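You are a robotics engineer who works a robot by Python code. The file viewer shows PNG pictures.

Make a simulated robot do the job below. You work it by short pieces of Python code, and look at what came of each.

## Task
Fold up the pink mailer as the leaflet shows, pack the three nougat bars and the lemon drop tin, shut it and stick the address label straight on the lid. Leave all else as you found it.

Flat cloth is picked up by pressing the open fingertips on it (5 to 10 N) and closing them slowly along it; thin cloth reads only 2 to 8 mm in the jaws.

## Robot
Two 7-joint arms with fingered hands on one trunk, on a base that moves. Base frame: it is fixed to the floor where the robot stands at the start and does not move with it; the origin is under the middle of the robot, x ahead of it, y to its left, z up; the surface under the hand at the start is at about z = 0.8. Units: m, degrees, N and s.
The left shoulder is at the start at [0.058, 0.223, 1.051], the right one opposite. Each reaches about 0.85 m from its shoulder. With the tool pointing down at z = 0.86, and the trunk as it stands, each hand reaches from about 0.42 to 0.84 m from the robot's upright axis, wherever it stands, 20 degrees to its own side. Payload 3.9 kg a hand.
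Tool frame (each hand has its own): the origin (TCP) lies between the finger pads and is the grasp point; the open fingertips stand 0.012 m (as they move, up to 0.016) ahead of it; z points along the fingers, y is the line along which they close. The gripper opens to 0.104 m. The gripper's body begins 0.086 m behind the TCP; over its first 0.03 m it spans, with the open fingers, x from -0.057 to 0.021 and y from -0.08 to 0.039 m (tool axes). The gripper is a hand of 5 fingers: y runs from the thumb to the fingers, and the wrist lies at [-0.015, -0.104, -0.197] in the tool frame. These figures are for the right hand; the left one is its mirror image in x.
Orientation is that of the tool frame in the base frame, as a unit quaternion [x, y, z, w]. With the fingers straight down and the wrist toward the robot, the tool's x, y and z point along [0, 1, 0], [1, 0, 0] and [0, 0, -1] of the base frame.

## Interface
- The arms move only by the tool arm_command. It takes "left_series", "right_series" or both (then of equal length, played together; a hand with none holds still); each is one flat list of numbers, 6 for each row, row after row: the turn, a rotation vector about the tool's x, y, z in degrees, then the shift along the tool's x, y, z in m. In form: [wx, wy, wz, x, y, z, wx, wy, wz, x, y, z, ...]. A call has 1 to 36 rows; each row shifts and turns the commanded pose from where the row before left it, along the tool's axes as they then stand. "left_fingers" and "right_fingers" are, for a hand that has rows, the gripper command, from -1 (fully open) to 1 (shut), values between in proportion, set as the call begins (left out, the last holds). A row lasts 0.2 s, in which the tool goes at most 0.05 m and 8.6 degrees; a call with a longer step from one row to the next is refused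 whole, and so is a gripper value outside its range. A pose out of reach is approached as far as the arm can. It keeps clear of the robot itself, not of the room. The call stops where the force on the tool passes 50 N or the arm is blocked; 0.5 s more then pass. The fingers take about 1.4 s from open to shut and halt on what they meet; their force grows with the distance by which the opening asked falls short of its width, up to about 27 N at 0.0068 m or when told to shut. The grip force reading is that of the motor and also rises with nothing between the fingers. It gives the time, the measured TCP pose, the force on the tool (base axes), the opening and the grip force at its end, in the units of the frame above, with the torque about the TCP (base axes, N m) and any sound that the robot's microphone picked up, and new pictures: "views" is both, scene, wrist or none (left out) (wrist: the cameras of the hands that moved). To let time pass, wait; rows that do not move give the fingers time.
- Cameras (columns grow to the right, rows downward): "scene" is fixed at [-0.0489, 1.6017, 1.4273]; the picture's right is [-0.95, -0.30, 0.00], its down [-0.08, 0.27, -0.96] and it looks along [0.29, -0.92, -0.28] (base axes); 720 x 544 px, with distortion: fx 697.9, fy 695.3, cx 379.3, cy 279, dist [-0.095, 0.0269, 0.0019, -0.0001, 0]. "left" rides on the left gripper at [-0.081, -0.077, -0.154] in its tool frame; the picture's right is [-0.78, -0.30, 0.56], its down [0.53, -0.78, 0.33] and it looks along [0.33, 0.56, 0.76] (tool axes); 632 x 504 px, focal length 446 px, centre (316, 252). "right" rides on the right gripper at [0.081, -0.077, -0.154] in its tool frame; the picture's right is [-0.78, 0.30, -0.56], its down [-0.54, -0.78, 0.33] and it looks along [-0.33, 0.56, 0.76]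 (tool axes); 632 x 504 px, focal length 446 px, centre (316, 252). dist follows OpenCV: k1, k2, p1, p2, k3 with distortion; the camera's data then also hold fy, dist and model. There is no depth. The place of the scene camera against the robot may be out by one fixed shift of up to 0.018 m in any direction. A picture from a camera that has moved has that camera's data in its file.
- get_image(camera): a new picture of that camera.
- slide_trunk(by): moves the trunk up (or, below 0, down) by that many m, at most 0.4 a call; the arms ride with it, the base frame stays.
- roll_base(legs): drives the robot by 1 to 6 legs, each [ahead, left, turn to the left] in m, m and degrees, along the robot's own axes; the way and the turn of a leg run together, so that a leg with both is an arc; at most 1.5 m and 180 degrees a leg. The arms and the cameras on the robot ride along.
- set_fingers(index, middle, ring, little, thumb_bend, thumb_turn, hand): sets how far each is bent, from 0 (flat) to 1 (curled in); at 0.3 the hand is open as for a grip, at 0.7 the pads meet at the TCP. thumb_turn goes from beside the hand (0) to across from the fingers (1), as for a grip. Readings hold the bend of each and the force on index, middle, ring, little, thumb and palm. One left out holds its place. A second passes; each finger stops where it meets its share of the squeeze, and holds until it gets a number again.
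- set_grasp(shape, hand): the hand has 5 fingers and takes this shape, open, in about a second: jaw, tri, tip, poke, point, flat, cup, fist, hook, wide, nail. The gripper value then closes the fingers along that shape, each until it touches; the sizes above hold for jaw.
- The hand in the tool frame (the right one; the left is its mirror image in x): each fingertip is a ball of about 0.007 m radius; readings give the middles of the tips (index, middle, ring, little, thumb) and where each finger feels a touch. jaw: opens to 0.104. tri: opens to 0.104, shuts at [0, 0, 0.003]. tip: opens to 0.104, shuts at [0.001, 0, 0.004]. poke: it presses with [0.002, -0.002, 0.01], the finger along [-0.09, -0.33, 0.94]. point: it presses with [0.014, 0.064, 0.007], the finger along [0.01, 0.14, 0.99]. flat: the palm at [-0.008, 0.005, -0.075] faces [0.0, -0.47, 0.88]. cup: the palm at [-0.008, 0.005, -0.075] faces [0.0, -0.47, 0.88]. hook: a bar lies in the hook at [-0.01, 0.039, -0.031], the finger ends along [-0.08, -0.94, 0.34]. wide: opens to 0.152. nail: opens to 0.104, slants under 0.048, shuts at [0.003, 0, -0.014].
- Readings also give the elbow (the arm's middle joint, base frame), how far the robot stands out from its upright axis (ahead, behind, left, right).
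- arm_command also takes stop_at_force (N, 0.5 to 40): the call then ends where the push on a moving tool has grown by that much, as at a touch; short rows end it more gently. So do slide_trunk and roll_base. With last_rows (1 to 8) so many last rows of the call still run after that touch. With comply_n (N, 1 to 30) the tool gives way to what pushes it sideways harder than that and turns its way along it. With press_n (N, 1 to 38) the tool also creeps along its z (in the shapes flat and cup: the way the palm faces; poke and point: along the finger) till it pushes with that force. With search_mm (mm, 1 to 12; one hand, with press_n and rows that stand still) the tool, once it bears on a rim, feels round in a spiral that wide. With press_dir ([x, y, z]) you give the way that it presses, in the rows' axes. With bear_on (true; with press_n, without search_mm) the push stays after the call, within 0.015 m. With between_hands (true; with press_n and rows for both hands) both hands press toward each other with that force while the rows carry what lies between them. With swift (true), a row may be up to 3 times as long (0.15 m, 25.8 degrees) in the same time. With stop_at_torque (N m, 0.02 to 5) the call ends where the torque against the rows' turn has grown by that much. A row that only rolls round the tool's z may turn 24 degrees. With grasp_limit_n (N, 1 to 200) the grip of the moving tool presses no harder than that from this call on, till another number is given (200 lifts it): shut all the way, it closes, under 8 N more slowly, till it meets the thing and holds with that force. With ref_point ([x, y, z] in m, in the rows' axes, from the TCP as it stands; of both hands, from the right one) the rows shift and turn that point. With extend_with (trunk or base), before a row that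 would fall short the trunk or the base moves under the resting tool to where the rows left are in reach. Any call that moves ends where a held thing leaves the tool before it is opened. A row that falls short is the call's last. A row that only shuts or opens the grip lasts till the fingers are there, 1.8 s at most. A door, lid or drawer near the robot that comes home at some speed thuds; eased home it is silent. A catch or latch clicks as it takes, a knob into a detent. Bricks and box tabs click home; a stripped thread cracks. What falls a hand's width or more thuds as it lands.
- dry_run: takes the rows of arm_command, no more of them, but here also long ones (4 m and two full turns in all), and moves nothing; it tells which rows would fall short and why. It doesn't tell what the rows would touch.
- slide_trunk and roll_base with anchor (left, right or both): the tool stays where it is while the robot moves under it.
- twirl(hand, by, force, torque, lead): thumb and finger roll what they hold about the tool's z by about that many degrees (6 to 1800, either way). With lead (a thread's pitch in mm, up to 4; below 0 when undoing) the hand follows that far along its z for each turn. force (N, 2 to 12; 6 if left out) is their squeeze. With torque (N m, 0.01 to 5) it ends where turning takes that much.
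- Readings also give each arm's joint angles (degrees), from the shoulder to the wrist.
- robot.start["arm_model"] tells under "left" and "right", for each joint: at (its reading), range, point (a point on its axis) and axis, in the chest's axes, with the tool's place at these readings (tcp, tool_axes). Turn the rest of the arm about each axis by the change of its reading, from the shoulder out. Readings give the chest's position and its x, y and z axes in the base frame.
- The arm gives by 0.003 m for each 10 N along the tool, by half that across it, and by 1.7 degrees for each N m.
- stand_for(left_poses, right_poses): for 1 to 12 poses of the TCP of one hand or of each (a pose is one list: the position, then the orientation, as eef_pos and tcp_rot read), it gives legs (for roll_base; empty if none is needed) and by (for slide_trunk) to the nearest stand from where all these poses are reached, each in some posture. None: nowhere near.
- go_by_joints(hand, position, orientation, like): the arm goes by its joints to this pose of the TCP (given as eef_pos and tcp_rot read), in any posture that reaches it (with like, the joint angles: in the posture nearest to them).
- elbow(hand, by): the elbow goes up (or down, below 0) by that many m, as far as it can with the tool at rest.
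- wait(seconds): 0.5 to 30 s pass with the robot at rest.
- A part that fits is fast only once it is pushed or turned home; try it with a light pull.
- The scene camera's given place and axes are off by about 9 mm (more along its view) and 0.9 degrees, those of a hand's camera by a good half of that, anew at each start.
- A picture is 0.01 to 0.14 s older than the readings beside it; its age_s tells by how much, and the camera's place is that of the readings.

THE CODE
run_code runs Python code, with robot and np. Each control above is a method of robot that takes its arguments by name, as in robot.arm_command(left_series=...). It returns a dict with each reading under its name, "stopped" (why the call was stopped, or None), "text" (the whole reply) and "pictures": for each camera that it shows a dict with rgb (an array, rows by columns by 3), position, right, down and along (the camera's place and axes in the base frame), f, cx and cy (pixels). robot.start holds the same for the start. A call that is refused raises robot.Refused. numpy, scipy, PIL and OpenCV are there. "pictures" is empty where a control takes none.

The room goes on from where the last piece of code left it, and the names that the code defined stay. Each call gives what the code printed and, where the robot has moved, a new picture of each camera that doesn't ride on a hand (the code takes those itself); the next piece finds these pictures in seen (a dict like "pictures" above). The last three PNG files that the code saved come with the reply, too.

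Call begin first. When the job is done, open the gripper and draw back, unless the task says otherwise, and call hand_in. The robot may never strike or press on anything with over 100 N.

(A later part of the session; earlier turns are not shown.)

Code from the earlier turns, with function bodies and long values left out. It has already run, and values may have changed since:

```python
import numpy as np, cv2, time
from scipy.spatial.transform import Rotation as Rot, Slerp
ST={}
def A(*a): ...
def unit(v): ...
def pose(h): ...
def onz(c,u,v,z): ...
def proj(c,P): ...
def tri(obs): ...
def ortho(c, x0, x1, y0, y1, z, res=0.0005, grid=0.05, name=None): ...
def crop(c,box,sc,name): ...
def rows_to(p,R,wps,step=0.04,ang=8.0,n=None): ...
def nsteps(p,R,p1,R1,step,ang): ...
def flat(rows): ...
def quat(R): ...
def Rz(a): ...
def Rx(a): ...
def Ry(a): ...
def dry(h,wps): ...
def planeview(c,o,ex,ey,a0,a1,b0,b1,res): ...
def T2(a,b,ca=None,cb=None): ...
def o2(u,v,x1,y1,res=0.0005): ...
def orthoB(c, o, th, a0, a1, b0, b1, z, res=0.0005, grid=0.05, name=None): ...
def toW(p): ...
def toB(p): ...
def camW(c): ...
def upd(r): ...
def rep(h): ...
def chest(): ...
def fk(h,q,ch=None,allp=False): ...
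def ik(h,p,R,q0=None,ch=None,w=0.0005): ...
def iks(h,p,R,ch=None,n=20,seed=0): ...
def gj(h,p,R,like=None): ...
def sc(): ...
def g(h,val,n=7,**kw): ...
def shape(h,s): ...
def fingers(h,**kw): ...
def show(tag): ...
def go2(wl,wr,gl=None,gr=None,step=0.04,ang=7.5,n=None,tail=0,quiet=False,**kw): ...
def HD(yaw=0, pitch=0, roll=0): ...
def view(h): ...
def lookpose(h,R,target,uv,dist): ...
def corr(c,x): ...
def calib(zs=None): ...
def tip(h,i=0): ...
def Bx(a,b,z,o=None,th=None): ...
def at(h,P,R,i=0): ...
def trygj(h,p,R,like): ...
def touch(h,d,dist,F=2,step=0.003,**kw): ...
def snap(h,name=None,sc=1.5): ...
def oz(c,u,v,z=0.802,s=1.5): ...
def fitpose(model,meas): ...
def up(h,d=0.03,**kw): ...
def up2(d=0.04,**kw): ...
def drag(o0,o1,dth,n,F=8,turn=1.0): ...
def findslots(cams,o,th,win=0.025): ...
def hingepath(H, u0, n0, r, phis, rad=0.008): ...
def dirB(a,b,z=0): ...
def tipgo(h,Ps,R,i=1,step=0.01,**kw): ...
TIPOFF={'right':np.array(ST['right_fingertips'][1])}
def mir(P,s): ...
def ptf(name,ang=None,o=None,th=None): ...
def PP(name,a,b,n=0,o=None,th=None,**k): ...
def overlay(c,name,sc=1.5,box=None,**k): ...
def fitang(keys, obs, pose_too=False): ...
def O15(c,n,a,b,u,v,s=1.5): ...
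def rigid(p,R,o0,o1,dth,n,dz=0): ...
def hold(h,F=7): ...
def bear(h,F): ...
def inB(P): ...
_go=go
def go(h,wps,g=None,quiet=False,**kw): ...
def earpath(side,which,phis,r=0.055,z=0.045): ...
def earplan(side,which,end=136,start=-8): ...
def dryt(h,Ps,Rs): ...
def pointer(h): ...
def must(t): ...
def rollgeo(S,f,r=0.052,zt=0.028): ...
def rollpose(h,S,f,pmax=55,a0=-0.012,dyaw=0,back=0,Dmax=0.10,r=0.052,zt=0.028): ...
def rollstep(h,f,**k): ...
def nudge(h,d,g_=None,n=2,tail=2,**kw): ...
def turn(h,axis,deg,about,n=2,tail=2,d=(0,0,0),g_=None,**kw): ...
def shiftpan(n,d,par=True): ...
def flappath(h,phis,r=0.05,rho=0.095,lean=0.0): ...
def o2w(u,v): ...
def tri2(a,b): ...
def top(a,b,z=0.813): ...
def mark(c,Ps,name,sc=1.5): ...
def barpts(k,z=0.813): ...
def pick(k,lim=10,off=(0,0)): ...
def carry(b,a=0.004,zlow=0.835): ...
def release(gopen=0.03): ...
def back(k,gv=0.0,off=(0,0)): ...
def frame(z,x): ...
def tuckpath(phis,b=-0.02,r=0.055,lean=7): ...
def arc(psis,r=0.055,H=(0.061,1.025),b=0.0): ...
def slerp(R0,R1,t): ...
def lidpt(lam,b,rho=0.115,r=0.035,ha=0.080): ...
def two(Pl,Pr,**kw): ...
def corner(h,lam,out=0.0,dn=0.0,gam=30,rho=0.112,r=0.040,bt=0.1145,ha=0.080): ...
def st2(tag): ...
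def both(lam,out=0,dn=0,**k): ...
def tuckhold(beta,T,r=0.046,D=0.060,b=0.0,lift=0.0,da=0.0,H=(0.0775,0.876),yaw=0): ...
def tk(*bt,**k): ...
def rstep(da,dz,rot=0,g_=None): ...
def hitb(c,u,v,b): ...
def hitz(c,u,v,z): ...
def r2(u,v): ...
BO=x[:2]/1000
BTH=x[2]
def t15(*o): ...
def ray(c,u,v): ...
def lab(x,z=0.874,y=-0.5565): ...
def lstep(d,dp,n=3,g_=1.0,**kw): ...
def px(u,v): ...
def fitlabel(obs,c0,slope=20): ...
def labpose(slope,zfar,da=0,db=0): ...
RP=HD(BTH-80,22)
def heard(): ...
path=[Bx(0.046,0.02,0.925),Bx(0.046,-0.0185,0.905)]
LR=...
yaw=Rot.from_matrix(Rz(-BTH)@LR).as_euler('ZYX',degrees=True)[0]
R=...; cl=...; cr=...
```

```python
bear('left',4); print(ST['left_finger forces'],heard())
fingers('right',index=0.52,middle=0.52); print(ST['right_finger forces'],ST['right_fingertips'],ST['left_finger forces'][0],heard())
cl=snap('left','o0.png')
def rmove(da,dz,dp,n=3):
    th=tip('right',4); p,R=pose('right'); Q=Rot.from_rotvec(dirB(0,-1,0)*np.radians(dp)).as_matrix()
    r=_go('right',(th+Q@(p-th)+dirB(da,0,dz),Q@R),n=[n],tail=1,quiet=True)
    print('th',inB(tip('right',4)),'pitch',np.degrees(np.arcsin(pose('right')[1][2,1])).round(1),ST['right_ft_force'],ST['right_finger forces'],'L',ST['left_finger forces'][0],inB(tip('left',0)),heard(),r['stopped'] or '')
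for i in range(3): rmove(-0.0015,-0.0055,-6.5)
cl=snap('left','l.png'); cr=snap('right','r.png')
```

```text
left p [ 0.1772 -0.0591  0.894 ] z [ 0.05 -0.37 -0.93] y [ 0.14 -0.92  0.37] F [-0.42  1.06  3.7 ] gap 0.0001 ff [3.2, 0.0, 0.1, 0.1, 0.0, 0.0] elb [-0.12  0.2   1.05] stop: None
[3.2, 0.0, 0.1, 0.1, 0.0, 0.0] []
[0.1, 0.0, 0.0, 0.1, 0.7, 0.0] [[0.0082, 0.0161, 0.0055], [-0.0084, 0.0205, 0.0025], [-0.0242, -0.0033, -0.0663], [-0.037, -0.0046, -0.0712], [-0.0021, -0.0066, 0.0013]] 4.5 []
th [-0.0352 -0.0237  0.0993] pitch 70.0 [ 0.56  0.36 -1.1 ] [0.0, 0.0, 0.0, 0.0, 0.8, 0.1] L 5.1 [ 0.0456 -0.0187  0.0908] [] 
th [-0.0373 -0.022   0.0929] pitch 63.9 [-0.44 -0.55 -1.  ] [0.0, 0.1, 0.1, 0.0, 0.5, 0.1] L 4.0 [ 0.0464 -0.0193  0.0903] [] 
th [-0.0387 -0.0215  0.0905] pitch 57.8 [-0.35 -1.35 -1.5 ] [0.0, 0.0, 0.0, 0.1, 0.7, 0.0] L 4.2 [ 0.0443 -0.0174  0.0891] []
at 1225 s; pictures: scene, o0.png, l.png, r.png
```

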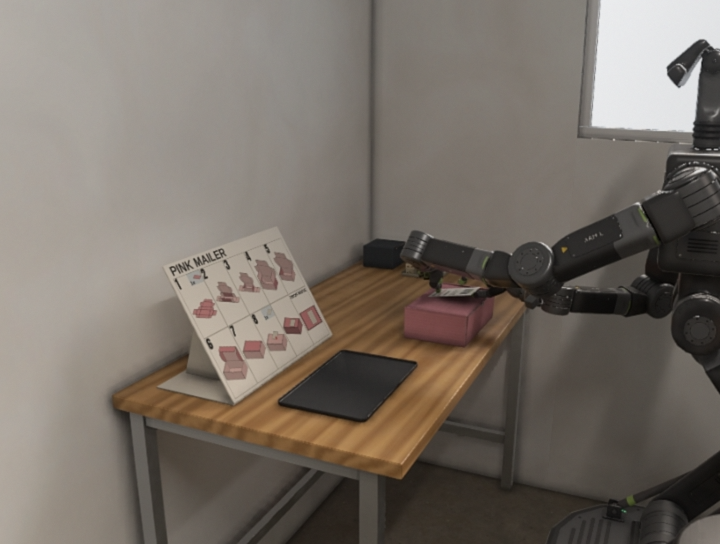

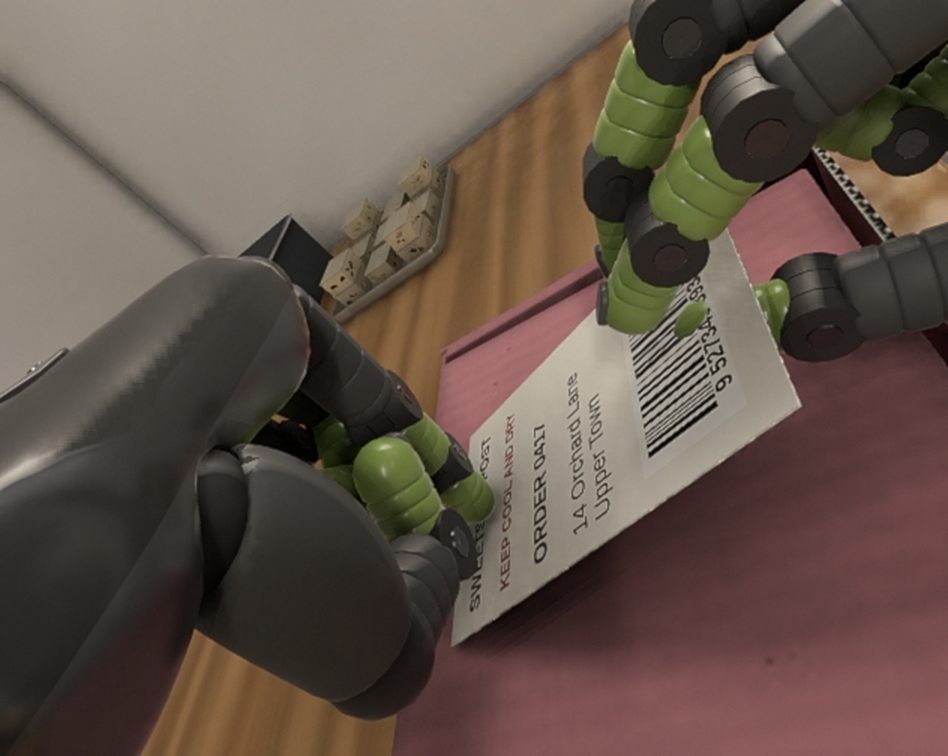

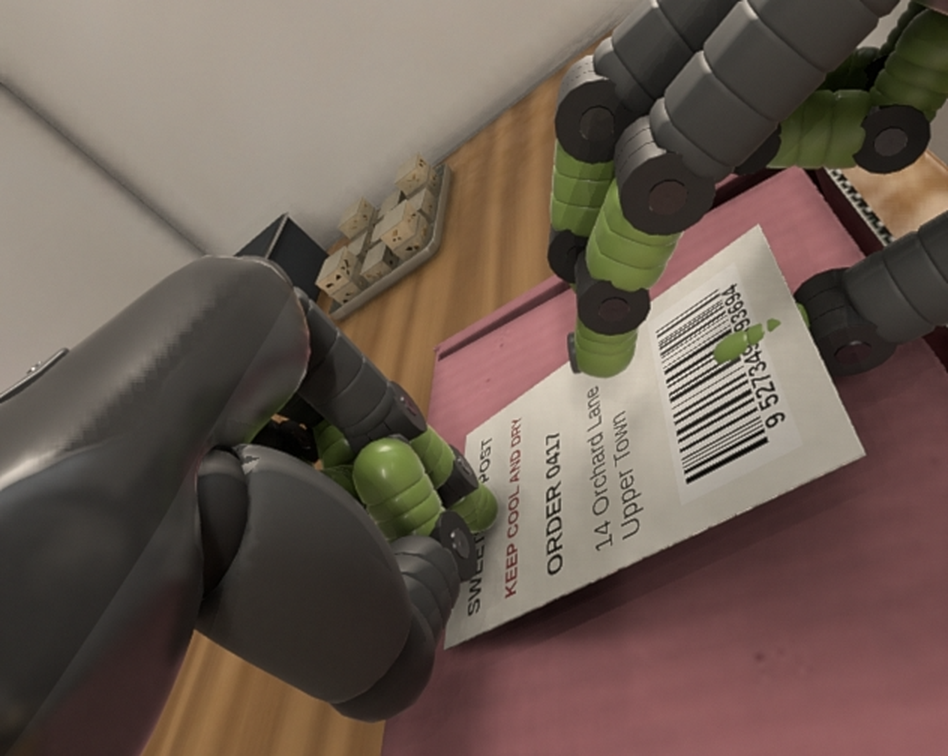

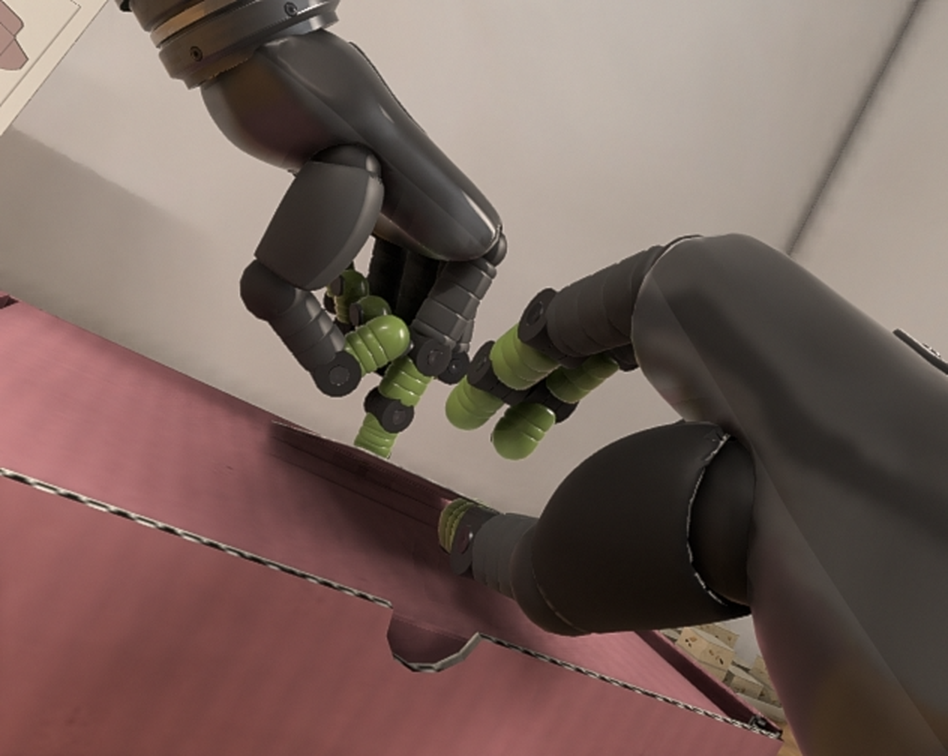

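```python
Lc,LR=fitlabel([(cl,'NL',866,454),(cl,'NR',759,226),(cl,'FL',444,648),(cl,'FR',466,435),(cr,'NL',274,421)],Bx(0,-0.02,0.885),10)
yaw=Rot.from_matrix(Rz(-BTH)@LR).as_euler('ZYX',degrees=True)[0]
if abs(yaw)<1.5:
    rmove(-0.005,-0.003,-3)
    for i in range(4): rmove(-0.006,0,0)
    cl=snap('left','l.png'); cr=snap('right','r.png')
```

```text
res [ 0.5 25.8  4.8 -4.4 -2.5  7.6  1.1 -2.8 37.8 -0. ]
yaw,slope,roll [-4.91 12.1  -2.08] {'NL': array([-0.0503,  0.0288,  0.1006]), 'NR': array([-0.0563, -0.0484,  0.1033]), 'FL': array([0.0618, 0.0192, 0.0765]), 'FR': array([ 0.0557, -0.058 ,  0.0792])}
at 1225 s; pictures: none, as the robot has not moved
```

```python
Lc,LR=fitlabel([(cl,'NL',866,454),(cl,'NR',759,226),(cl,'FL',444,648),(cl,'FR',466,435)],Bx(0,-0.02,0.885),10)
yaw=Rot.from_matrix(Rz(-BTH)@LR).as_euler('ZYX',degrees=True)[0]
P=[inB(onz(cl,*px(u,v),0.8775)) for u,v in ((436,358),(384,750))]; print('back edge',P, np.degrees(np.arctan2(P[0][0]-P[1][0],P[1][1]-P[0][1])))
P=[inB(onz(cl,*px(u,v),0.8775)) for u,v in ((466,435),(444,648))]; print('far edge',P, np.degrees(np.arctan2(P[0][0]-P[1][0],P[1][1]-P[0][1])))
if abs(yaw)<1.5:
    rmove(-0.005,-0.003,-3)
    for i in range(4): rmove(-0.006,0,0)
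    cl=snap('left','l.png'); cr=snap('right','r.png')
```

```text
res [ 0.  -0.1 -0.1  0.2 -0.1  0.3  0.3 -0.5]
yaw,slope,roll [-0.96  9.72  0.59] {'NL': array([-0.0525,  0.0184,  0.0958]), 'NR': array([-0.0539, -0.0591,  0.095 ]), 'FL': array([0.0608, 0.0164, 0.0764]), 'FR': array([ 0.0594, -0.061 ,  0.0756])}
back edge [array([ 0.0792, -0.1147,  0.0765]), array([0.0785, 0.0386, 0.0765])] 0.28023941922772977
far edge [array([ 0.0588, -0.0597,  0.0765]), array([0.0608, 0.0164, 0.0765])] -1.4795320615028837
th [-0.0425 -0.021   0.0875] pitch 54.7 [ 0.88  1.1  -0.3 ] [0.0, 0.0, 0.0, 0.0, 0.5, 0.0] L 3.9 [ 0.0459 -0.0179  0.0896] [] 
th [-0.0499 -0.0216  0.0867] pitch 54.8 [ 1.04 -0.29 -1.  ] [0.1, 0.0, 0.0, 0.0, 0.6, 0.1] L 3.9 [ 0.0463 -0.0181  0.0894] [] 
th [-0.0548 -0.0205  0.0866] pitch 54.9 [-0.02  0.2  -1.3 ] [0.0, 0.0, 0.1, 0.0, 0.5, 0.1] L 3.4 [ 0.0463 -0.0167  0.0878] [] 
th [-0.0609 -0.0207  0.0863] pitch 55.0 [ 0.4  -0.86  0.6 ] [0.0, 0.1, 0.1, 0.0, 0.3, 0.1] L 3.3 [ 0.0452 -0.0175  0.0862] [] 
th [-0.0661 -0.0217  0.0883] pitch 55.0 [-0.62  0.13  0.4 ] [0.1, 0.0, 0.0, 0.1, 0.0, 0.0] L 3.1 [ 0.0451 -0.0173  0.0855] []
at 1230 s; pictures: scene, l.png, r.png
```

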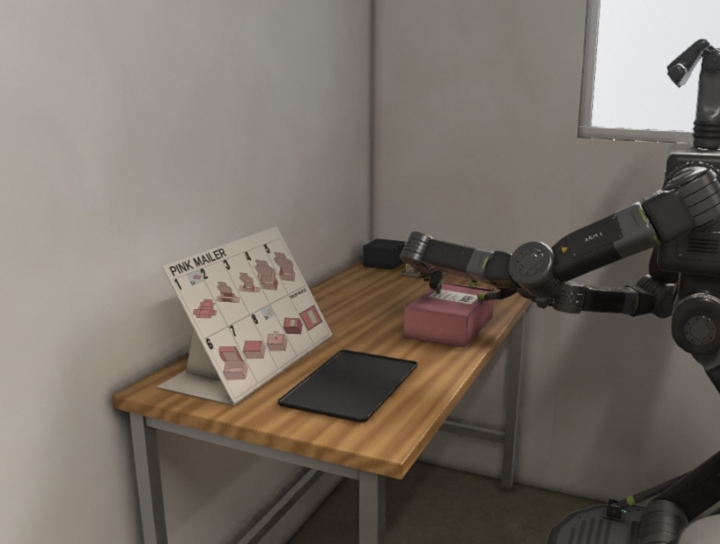

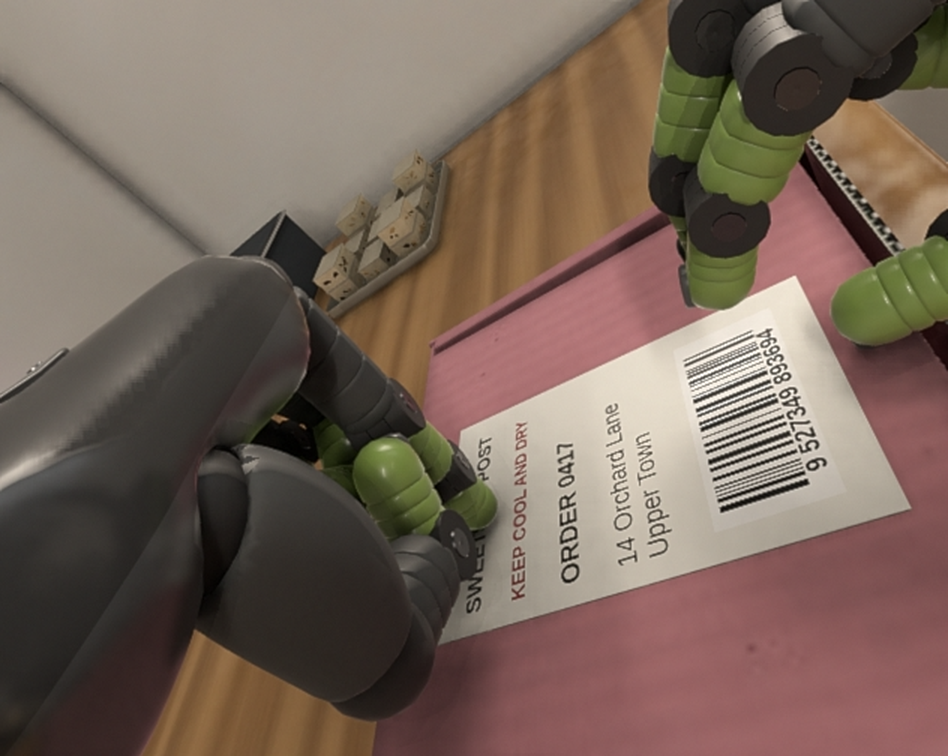

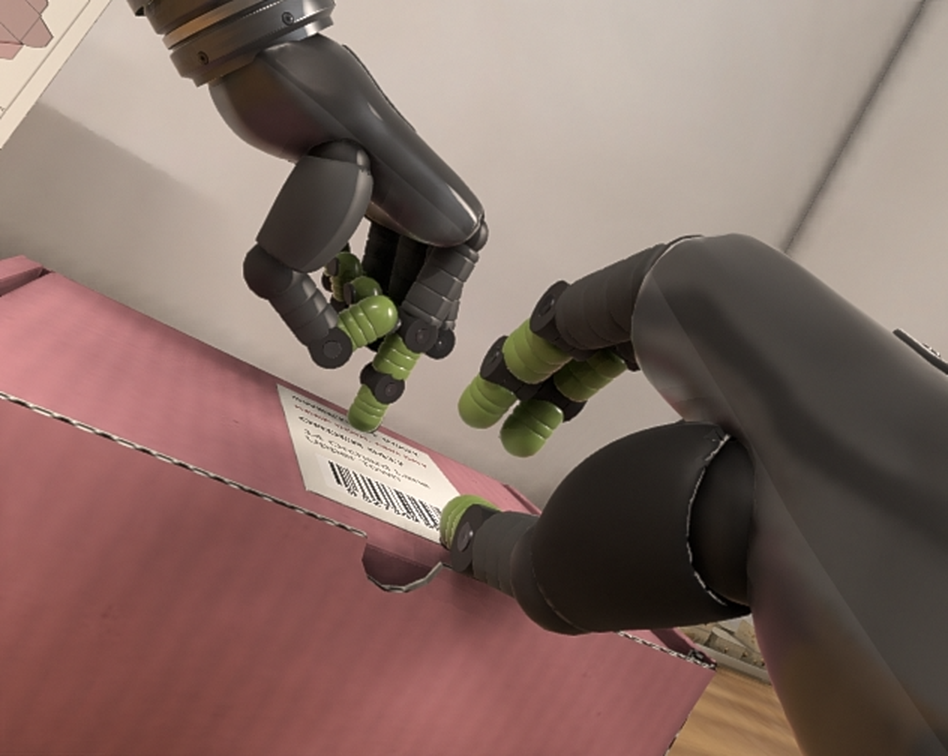

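```python
p,R=pose('right')
w=[(p+A(-0.005,0,0.03),R),(Bx(-0.06,-0.14,0.96),HD(BTH+25,45)),(Bx(-0.04,-0.26,0.96),HD(BTH+65,40))]
t=dry('right',w); print(t.split('\n')[0]); must(t)
go('right',w,step=0.02,ang=5); print(ST['right_joint angles'])
up('left',0.02,step=0.005)
Rv=HD(BTH-80,5); pv=lookpose('left',Rv,Bx(0,-0.01,0.877),(470,290),0.34); print(inB(pv))
t=dry('left',[(pv,Rv)]); print(t.split('\n')[0]); must(t)
go('left',(pv,Rv),step=0.025,tail=3); cv=snap('left','l.png')
orthoB(cv,BO,BTH,-0.10,0.10,-0.135,0.135,0.877,res=0.00028,grid=0.05,name='o0.png')
cr=snap('right','r.png')
```

```text
every row is in reach
right p [ 0.0836 -0.3033  0.9586] z [ 0.28  0.58 -0.77] y [0.34 0.68 0.64] F [-0.3  -0.03  0.8 ] gap 0.0213 ff [0.0, 0.1, 0.0, 0.0, 0.0, 0.0] elb [-0.27 -0.57  1.14] stop: None
[61.9, 67.6, -80.1, 85.4, -10.0, 43.3, 78.0]
left p [ 0.1774 -0.061   0.9057] z [ 0.05 -0.36 -0.93] y [ 0.14 -0.92  0.37] F [-0.71  0.02 -0.5 ] gap 0.0001 ff [0.1, 0.1, 0.0, 0.2, 0.1, 0.1] elb [-0.12  0.2   1.05] stop: None
[0.0338 0.0583 0.2303]
every row is in reach
left p [0.1615 0.016  1.0327] z [ 0.02 -0.09 -1.  ] y [ 0.15 -0.98  0.09] F [-0.14  0.39 -0.9 ] gap 0.0001 ff [0.0, 0.1, 0.0, 0.0, 0.0, 0.0] elb [-0.1   0.25  1.11] stop: None
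at 1239 s; pictures: scene, l.png, o0.png, r.png
```

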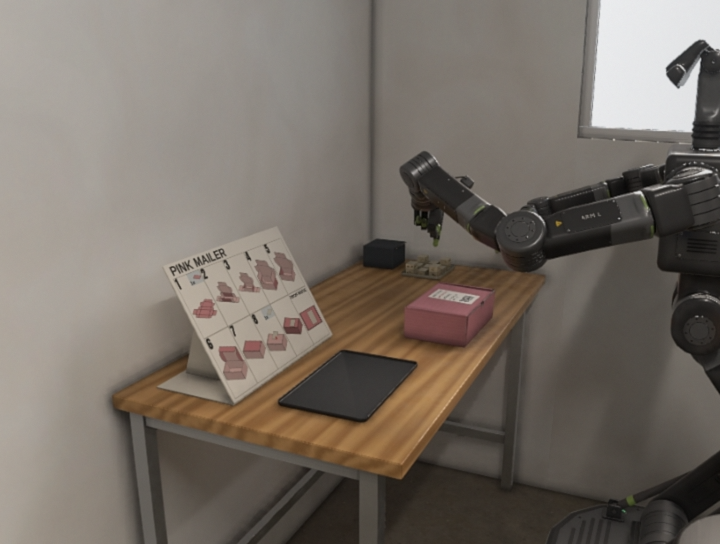

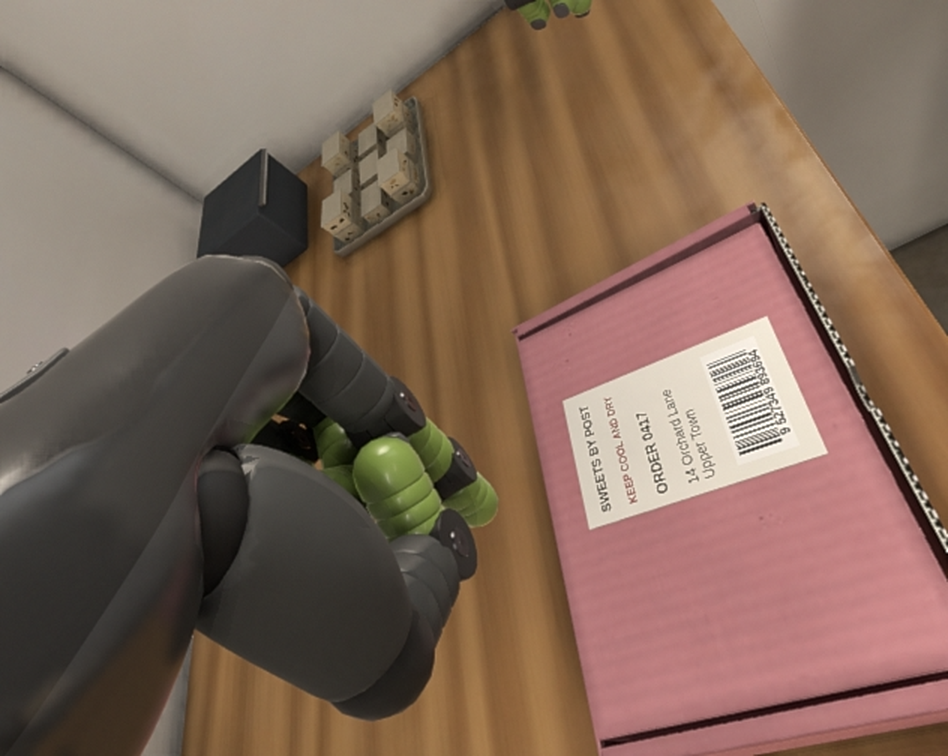

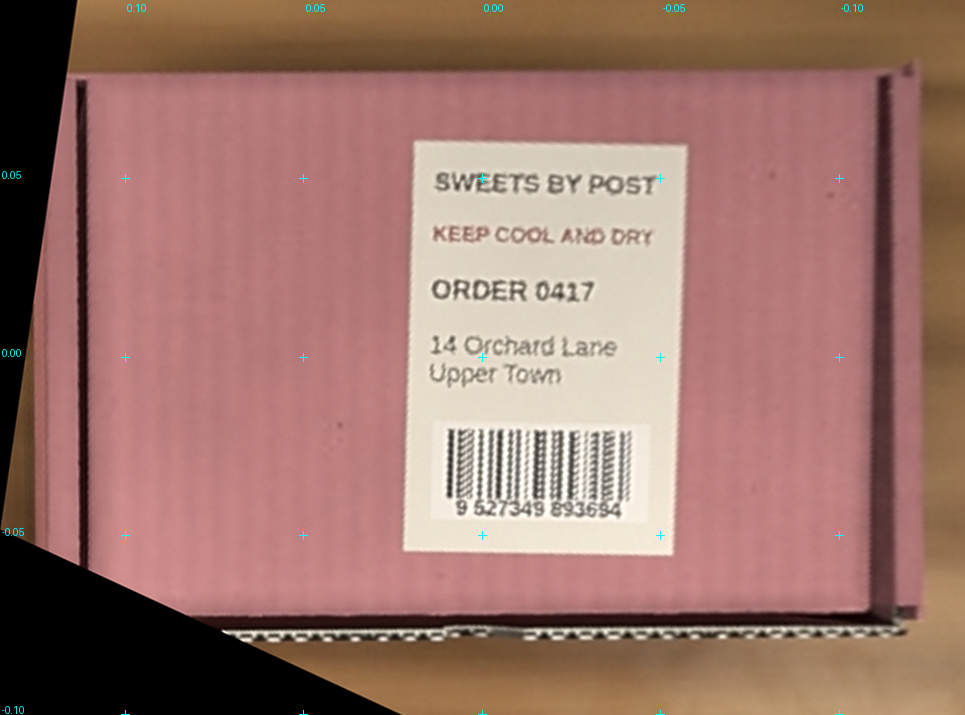

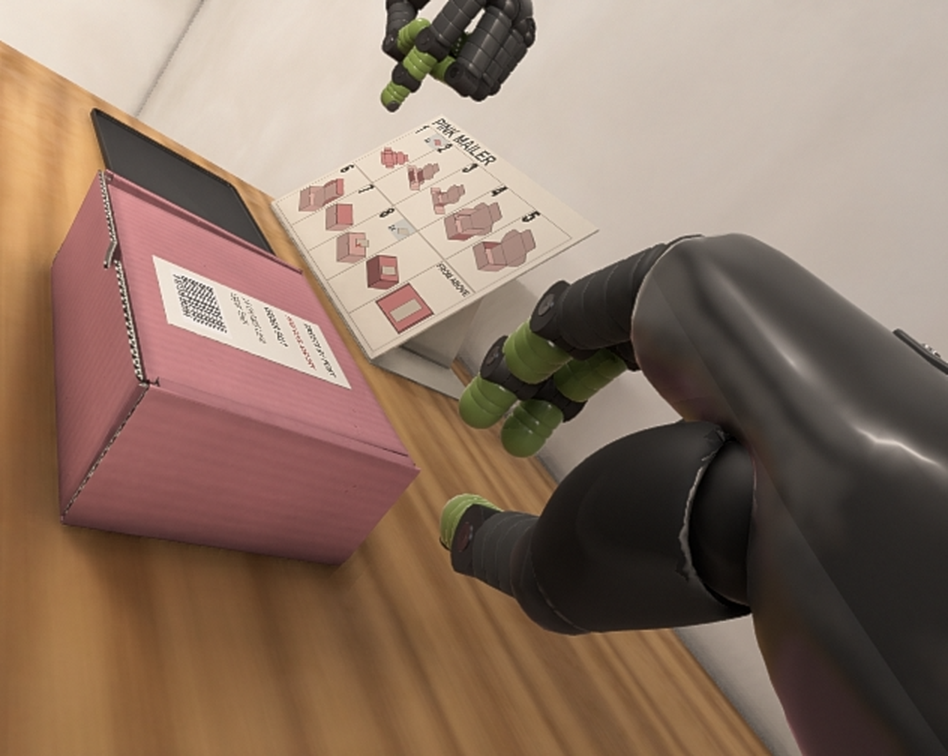

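```python
import inspect
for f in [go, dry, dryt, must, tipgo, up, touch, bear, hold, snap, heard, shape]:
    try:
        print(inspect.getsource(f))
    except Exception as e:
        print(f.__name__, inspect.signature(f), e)
print(pose('left'), TIPOFF)
c=snap('left','l.png')
```

```text
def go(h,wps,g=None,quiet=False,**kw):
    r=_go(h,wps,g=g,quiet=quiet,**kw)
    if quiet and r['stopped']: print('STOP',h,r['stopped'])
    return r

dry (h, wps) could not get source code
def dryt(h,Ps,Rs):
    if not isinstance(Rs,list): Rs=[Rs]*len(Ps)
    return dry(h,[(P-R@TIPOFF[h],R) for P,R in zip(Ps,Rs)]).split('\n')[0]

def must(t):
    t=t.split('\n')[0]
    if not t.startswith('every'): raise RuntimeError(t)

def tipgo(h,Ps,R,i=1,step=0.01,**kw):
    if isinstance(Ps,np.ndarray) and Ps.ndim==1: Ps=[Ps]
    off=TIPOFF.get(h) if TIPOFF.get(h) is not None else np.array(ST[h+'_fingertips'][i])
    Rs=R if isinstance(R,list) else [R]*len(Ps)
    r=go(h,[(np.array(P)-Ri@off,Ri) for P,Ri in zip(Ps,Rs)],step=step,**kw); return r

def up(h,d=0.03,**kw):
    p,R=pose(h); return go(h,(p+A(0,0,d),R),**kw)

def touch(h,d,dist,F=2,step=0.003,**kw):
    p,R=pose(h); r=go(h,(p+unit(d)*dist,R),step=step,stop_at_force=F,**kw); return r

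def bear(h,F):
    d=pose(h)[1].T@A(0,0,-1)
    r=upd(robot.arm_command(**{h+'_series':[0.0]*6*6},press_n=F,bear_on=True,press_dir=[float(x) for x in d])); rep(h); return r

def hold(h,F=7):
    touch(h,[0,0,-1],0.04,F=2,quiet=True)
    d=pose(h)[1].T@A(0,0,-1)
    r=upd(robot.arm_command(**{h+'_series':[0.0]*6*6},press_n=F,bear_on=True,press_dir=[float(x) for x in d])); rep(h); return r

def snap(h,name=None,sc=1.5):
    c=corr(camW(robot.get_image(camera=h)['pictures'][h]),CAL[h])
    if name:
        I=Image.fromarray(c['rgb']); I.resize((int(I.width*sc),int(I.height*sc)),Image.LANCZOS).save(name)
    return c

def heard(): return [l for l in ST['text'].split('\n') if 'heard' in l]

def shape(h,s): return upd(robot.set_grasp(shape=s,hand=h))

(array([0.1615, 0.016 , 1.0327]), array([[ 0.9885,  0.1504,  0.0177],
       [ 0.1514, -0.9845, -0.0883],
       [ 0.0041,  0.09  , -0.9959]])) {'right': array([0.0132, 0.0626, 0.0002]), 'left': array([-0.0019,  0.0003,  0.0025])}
at 1239 s; pictures: l.png
```

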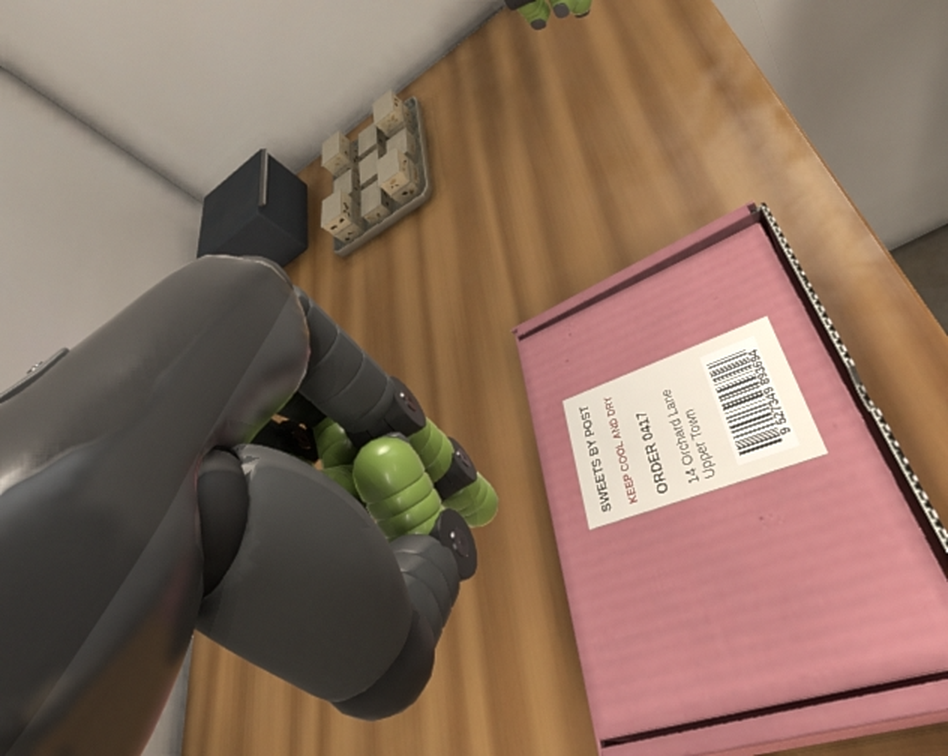

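```python
RP=HD(BTH-80,22)
def pressat(a,b,F=7):
    must(dryt('left',[Bx(a,b,0.90),Bx(a,b,0.88)],RP))
    tipgo('left',Bx(a,b,0.897),RP,quiet=True)
    touch('left',[0,0,-1],0.025,F=2,quiet=True)
    p,R=pose('left'); print('touch',np.round(inB(p+R@TIPOFF['left']),4),heard())
    bear('left',F)
    p,R=pose('left'); print('press',np.round(inB(p+R@TIPOFF['left']),4),heard())
    upd(robot.wait(seconds=1.0)); print(heard())
    tipgo('left',Bx(a,b,0.90),RP,quiet=True)
print(Bx(0,0,0.9))
must(dryt('left',[Bx(0.003,-0.018,0.94),Bx(0.003,-0.018,0.90)],RP))
tipgo('left',[Bx(0.003,-0.018,0.94)],RP,step=0.02)
pressat(0.003,-0.018,7)
c=snap('left','l.png')
```

```text
[ 0.1283 -0.0426  0.9   ]
left p [ 0.1338 -0.0579  0.9424] z [ 0.06 -0.37 -0.93] y [ 0.14 -0.92  0.37] F [-0.51  0.04  1.1 ] gap 0.0001 ff [0.1, 0.0, 0.1, 0.1, 0.1, 0.1] elb [-0.15  0.24  1.02] stop: None
STOP left stopped in row 6 (left hand): the force on the tool changed by as much as was asked; the commanded pose now lies on the row's line, as far along as the tool got
touch [ 0.0013 -0.0192  0.0842] []
left p [ 0.1315 -0.0597  0.8874] z [ 0.05 -0.38 -0.92] y [ 0.14 -0.91  0.38] F [-2.04  1.18  5.8 ] gap 0.0001 ff [7.2, 0.0, 0.0, 0.1, 0.0, 0.1] elb [-0.16  0.23  1.  ] stop: None
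press [ 0.0019 -0.0186  0.0842] []
[]
at 1247 s; pictures: scene, l.png
```

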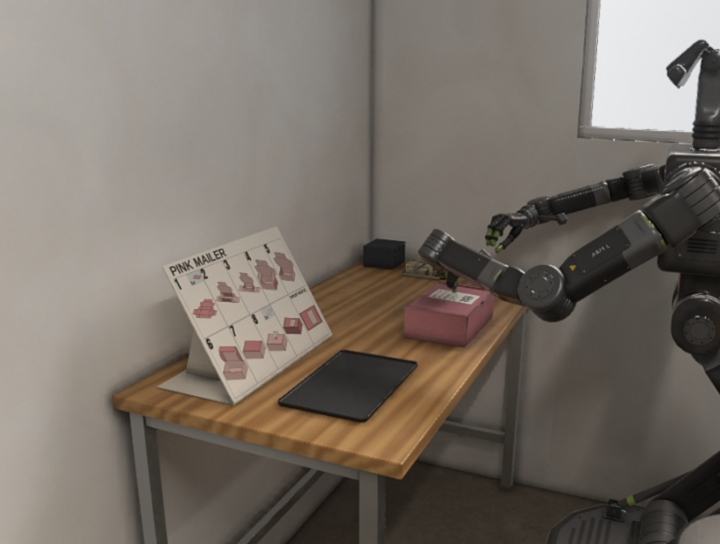

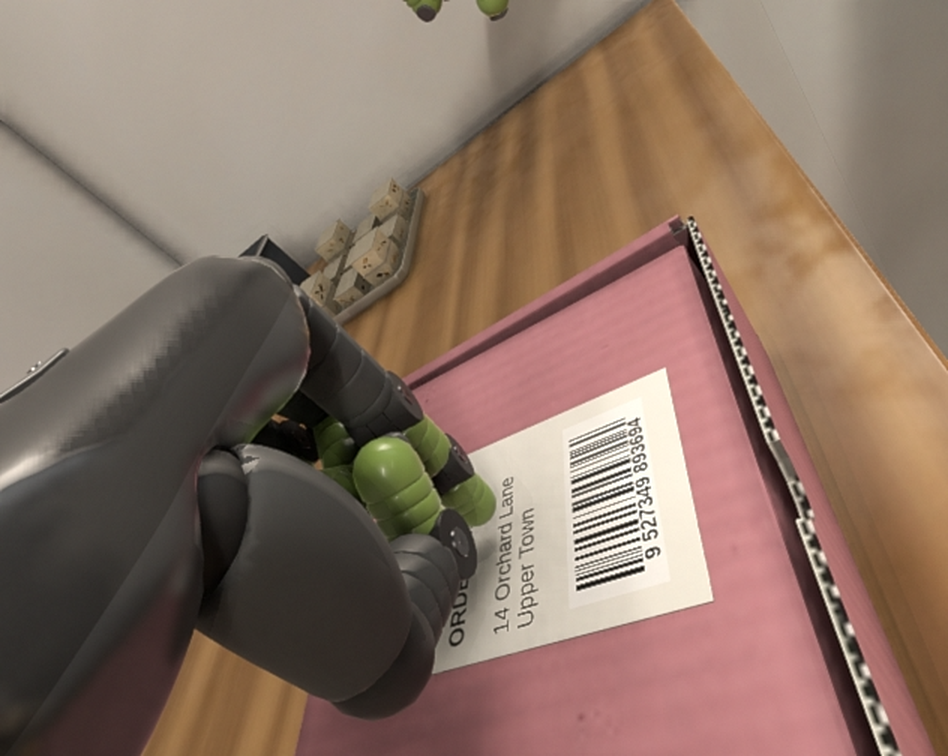

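```python
def pressat(a,b,F=7):
    must(dryt('left',[Bx(a,b,0.897),Bx(a,b,0.88)],RP))
    tipgo('left',Bx(a,b,0.897),RP,quiet=True)
    p,R=pose('left'); r=_go('left',(p+A(0,0,-0.025),R),step=0.003,stop_at_force=2,quiet=True)
    bear('left',F)
    p,R=pose('left'); print('press',(a,b),np.round(inB(p+R@TIPOFF['left']),4),heard())
    tipgo('left',Bx(a,b,0.897),RP,quiet=True)
for a,b in [(-0.022,-0.018),(-0.046,-0.018),(-0.046,0.010),(-0.022,0.010),(0.003,0.010),(0.028,0.010),(0.051,0.010),(0.051,-0.018)]:
    pressat(a,b,7)
c=snap('left','l.png')
```

```text
left p [ 0.1084 -0.0589  0.8862] z [ 0.05 -0.38 -0.92] y [ 0.15 -0.91  0.38] F [-1.14  1.18  5.6 ] gap 0.0001 ff [6.0, 0.0, 0.1, 0.0, 0.0, 0.0] elb [-0.18  0.25  0.99] stop: None
press (-0.022, -0.018) [-0.0212 -0.0183  0.083 ] []
left p [ 0.0826 -0.0565  0.8859] z [ 0.06 -0.37 -0.93] y [ 0.14 -0.91  0.38] F [0.4  1.85 8.2 ] gap 0.0001 ff [7.8, 0.1, 0.0, 0.0, 0.0, 0.1] elb [-0.19  0.26  0.97] stop: None
press (-0.046, -0.018) [-0.047  -0.0164  0.0827] []
left p [ 0.0832 -0.0294  0.8861] z [ 0.05 -0.37 -0.93] y [ 0.13 -0.92  0.38] F [-0.25  2.29  7.3 ] gap 0.0001 ff [7.1, 0.1, 0.0, 0.0, 0.0, 0.0] elb [-0.2   0.27  0.98] stop: None
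press (-0.046, 0.01) [-0.047   0.0108  0.0829] []
left p [ 0.1083 -0.0309  0.8854] z [ 0.06 -0.38 -0.92] y [ 0.14 -0.91  0.38] F [-1.88  1.5   7.4 ] gap 0.0001 ff [7.1, 0.0, 0.0, 0.0, 0.1, 0.0] elb [-0.18  0.26  0.99] stop: None
press (-0.022, 0.01) [-0.0219  0.0097  0.0822] []
left p [ 0.1332 -0.0308  0.8863] z [ 0.06 -0.38 -0.92] y [ 0.14 -0.91  0.38] F [-1.07  1.49  6.5 ] gap 0.0001 ff [6.5, 0.0, 0.0, 0.0, 0.0, 0.0] elb [-0.16  0.24  1.  ] stop: None
press (0.003, 0.01) [0.0031 0.0103 0.0831] []
left p [ 0.1588 -0.0292  0.8876] z [ 0.05 -0.37 -0.93] y [ 0.14 -0.92  0.37] F [1.16 1.34 7.6 ] gap 0.0001 ff [7.1, 0.1, 0.1, 0.0, 0.0, 0.0] elb [-0.15  0.23  1.02] stop: None
press (0.028, 0.01) [0.0286 0.0125 0.0844] []
left p [ 0.1822 -0.0305  0.8874] z [ 0.06 -0.38 -0.92] y [ 0.14 -0.91  0.38] F [-0.56  1.45  6.4 ] gap 0.0001 ff [6.9, 0.0, 0.0, 0.1, 0.1, 0.0] elb [-0.13  0.2   1.04] stop: None
press (0.051, 0.01) [0.052  0.0116 0.0842] []
left p [ 0.1811 -0.0613  0.8894] z [ 0.06 -0.37 -0.93] y [ 0.14 -0.91  0.38] F [-2.84  1.1   7.  ] gap 0.0001 ff [7.4, 0.0, 0.0, 0.0, 0.0, 0.0] elb [-0.12  0.19  1.04] stop: None
press (0.051, -0.018) [ 0.0515 -0.0192  0.0862] []
at 1289 s; pictures: scene, l.png
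```

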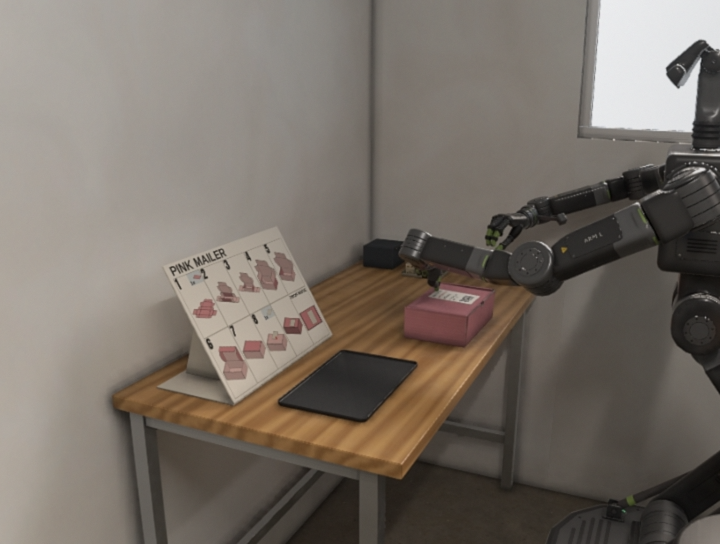

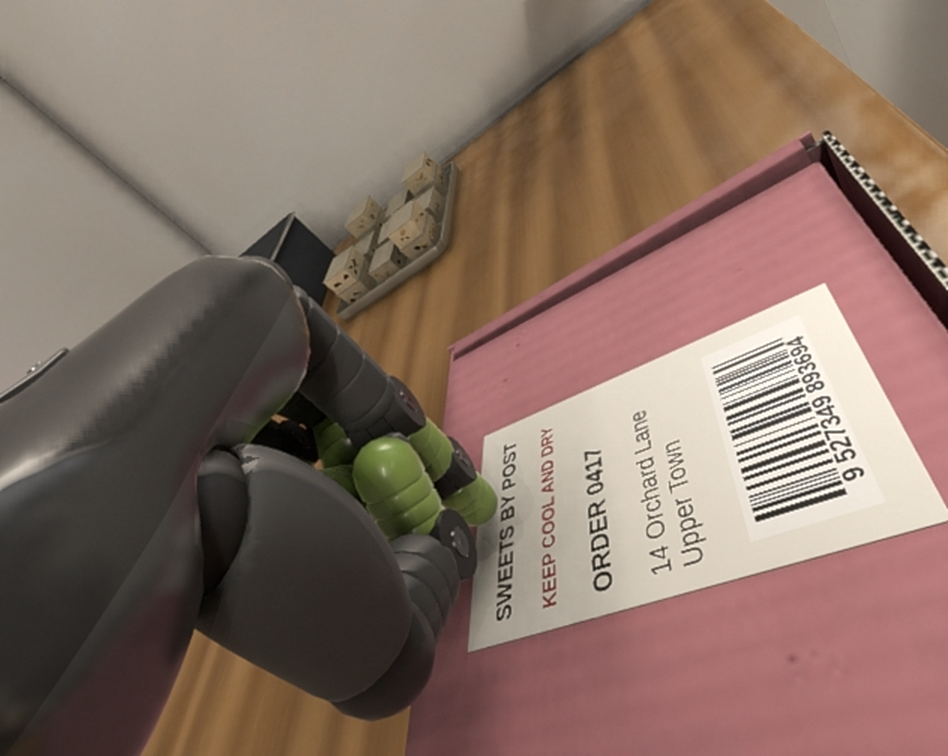

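```python
for a,b in [(0.028,-0.018),(0.051,-0.046),(0.028,-0.046),(0.003,-0.046),(-0.022,-0.046),(-0.046,-0.046)]:
    pressat(a,b,7)
Rv=HD(BTH-80,5); pv=lookpose('left',Rv,Bx(0,-0.01,0.877),(470,290),0.34)
p,R=pose('left')
must(dry('left',[(p+A(0,0,0.04),R),(pv,Rv)]))
go('left',[(p+A(0,0,0.04),R),(pv,Rv)],step=0.02)
c=snap('left','l.png')
orthoB(c,BO,BTH,-0.11,0.11,-0.16,0.16,0.877,name='o.png')
```

```text
left p [ 0.157  -0.0599  0.8891] z [ 0.06 -0.37 -0.93] y [ 0.14 -0.91  0.38] F [-0.17  0.59  6.3 ] gap 0.0001 ff [7.3, 0.0, 0.0, 0.0, 0.0, 0.1] elb [-0.14  0.21  1.02] stop: None
press (0.028, -0.018) [ 0.0274 -0.0182  0.0859] []
left p [ 0.1824 -0.0893  0.891 ] z [ 0.07 -0.37 -0.93] y [ 0.15 -0.92  0.38] F [ 0.71 -0.02  6.2 ] gap 0.0001 ff [6.6, 0.1, 0.0, 0.0, 0.0, 0.0] elb [-0.12  0.17  1.05] stop: None
press (0.051, -0.046) [ 0.0535 -0.0471  0.0878] []
left p [ 0.1562 -0.0881  0.8873] z [ 0.07 -0.38 -0.92] y [ 0.14 -0.91  0.38] F [0.19 1.03 5.9 ] gap 0.0001 ff [6.5, 0.0, 0.1, 0.1, 0.0, 0.0] elb [-0.14  0.19  1.02] stop: None
press (0.028, -0.046) [ 0.0273 -0.0465  0.0841] []
left p [ 0.1323 -0.0883  0.8886] z [ 0.05 -0.37 -0.93] y [ 0.15 -0.92  0.37] F [-0.89  2.62  6.5 ] gap 0.0001 ff [6.9, 0.0, 0.0, 0.1, 0.0, 0.0] elb [-0.16  0.2   1.  ] stop: None
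press (0.003, -0.046) [ 0.0033 -0.0472  0.0854] []
left p [ 0.1041 -0.0862  0.8866] z [ 0.06 -0.38 -0.92] y [ 0.14 -0.91  0.38] F [-0.83  1.12  6.7 ] gap 0.0001 ff [7.8, 0.1, 0.0, 0.1, 0.0, 0.0] elb [-0.18  0.22  0.98] stop: None
press (-0.022, -0.046) [-0.0249 -0.0457  0.0834] []
left p [ 0.0826 -0.0854  0.8861] z [ 0.06 -0.38 -0.92] y [ 0.14 -0.91  0.38] F [-0.97 -1.21  6.8 ] gap 0.0001 ff [6.8, 0.0, 0.0, 0.0, 0.0, 0.0] elb [-0.19  0.23  0.97] stop: None
press (-0.046, -0.046) [-0.0464 -0.0453  0.0829] []
left p [0.1634 0.0141 1.032 ] z [ 0.01 -0.09 -1.  ] y [ 0.15 -0.98  0.09] F [-0.49  0.75  1.4 ] gap 0.0001 ff [0.0, 0.0, 0.0, 0.1, 0.0, 0.0] elb [-0.11  0.24  1.1 ] stop: None
at 1324 s; pictures: scene, l.png, o.png
```

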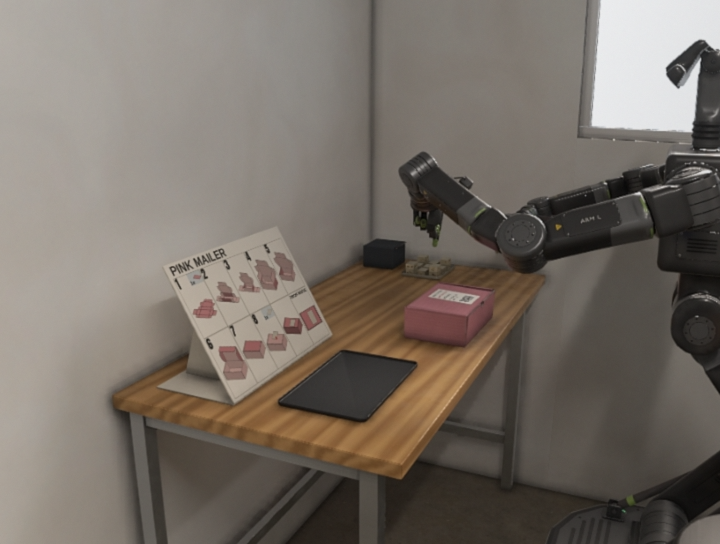

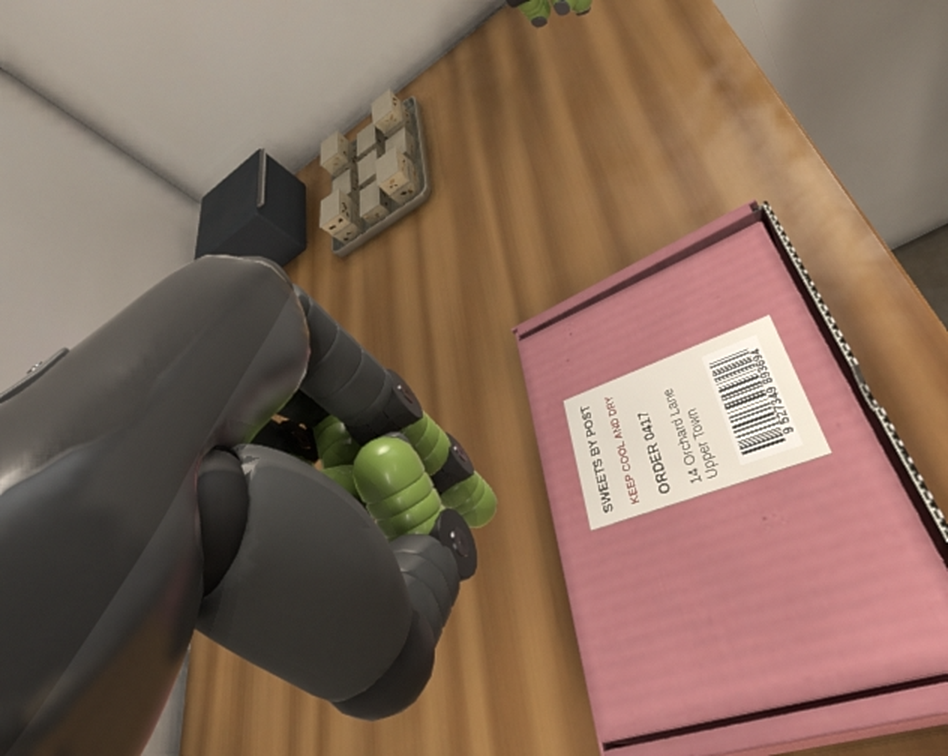

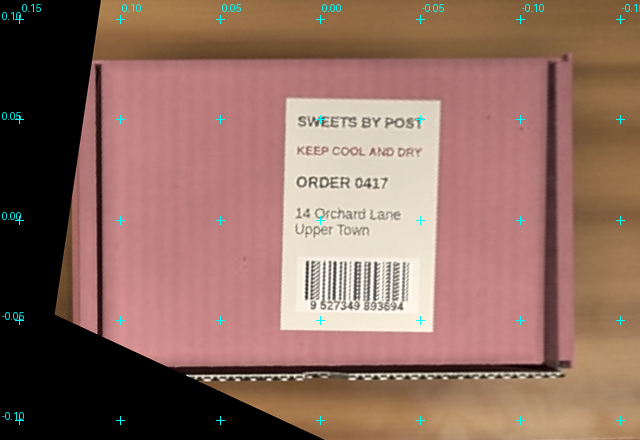

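```python
c_before=c
must(dryt('left',[Bx(0.003,-0.018,0.94),Bx(0.003,-0.018,0.897)],RP))
tipgo('left',[Bx(0.003,-0.018,0.94),Bx(0.003,-0.018,0.897)],RP,step=0.02)
p,R=pose('left'); r=_go('left',(p+A(0,0,-0.025),R),step=0.003,stop_at_force=2,quiet=True)
bear('left',4)
c1=snap('left','l1.png')
p,R=pose('left')
d=R.T@A(0,0,-1); s=R.T@(Bx(-0.001,0,0.9)-Bx(0,0,0.9))
rows=[]
for i in range(8): rows+=[0,0,0]+[float(x) for x in s]
rows+=[0.0]*12
r=upd(robot.arm_command(left_series=rows,press_n=4,press_dir=[float(x) for x in d])); rep('left')
p,R=pose('left'); print(np.round(inB(p+R@TIPOFF['left']),4),heard())
c2=snap('left','l2.png')
up('left',0.03)
go('left',[(pv,Rv)],step=0.02)
c=snap('left')
orthoB(c,BO,BTH,-0.11,0.11,-0.16,0.16,0.877,name='o.png')
```

```text
left p [ 0.1334 -0.059   0.8968] z [ 0.06 -0.37 -0.93] y [ 0.15 -0.92  0.37] F [-0.3  -0.03 -0.6 ] gap 0.0001 ff [0.0, 0.1, 0.1, 0.1, 0.0, 0.1] elb [-0.16  0.22  1.  ] stop: None
left p [ 0.1344 -0.06    0.888 ] z [ 0.06 -0.37 -0.93] y [ 0.14 -0.92  0.38] F [-0.14 -1.42  4.3 ] gap 0.0001 ff [4.2, 0.1, 0.1, 0.0, 0.0, 0.0] elb [-0.16  0.22  1.  ] stop: None
left p [ 0.1254 -0.0587  0.8881] z [ 0.06 -0.37 -0.93] y [ 0.15 -0.92  0.37] F [-0.14 -0.52  3.7 ] gap 0.0001 ff [4.1, 0.0, 0.0, 0.1, 0.0, 0.0] elb [-0.17  0.22  0.99] stop: None
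[-0.0042 -0.0177  0.0849] []
left p [ 0.1249 -0.0574  0.9161] z [ 0.06 -0.36 -0.93] y [ 0.15 -0.92  0.37] F [-0.28 -0.23  0.4 ] gap 0.0001 ff [0.0, 0.0, 0.0, 0.0, 0.0, 0.0] elb [-0.16  0.23  1.  ] stop: None
left p [0.1612 0.0147 1.0299] z [ 0.01 -0.09 -1.  ] y [ 0.15 -0.98  0.09] F [-0.12 -0.72  0.1 ] gap 0.0001 ff [0.0, 0.0, 0.0, 0.0, 0.1, 0.0] elb [-0.11  0.24  1.1 ] stop: None
at 1335 s; pictures: scene, l1.png, l2.png, o.png
```

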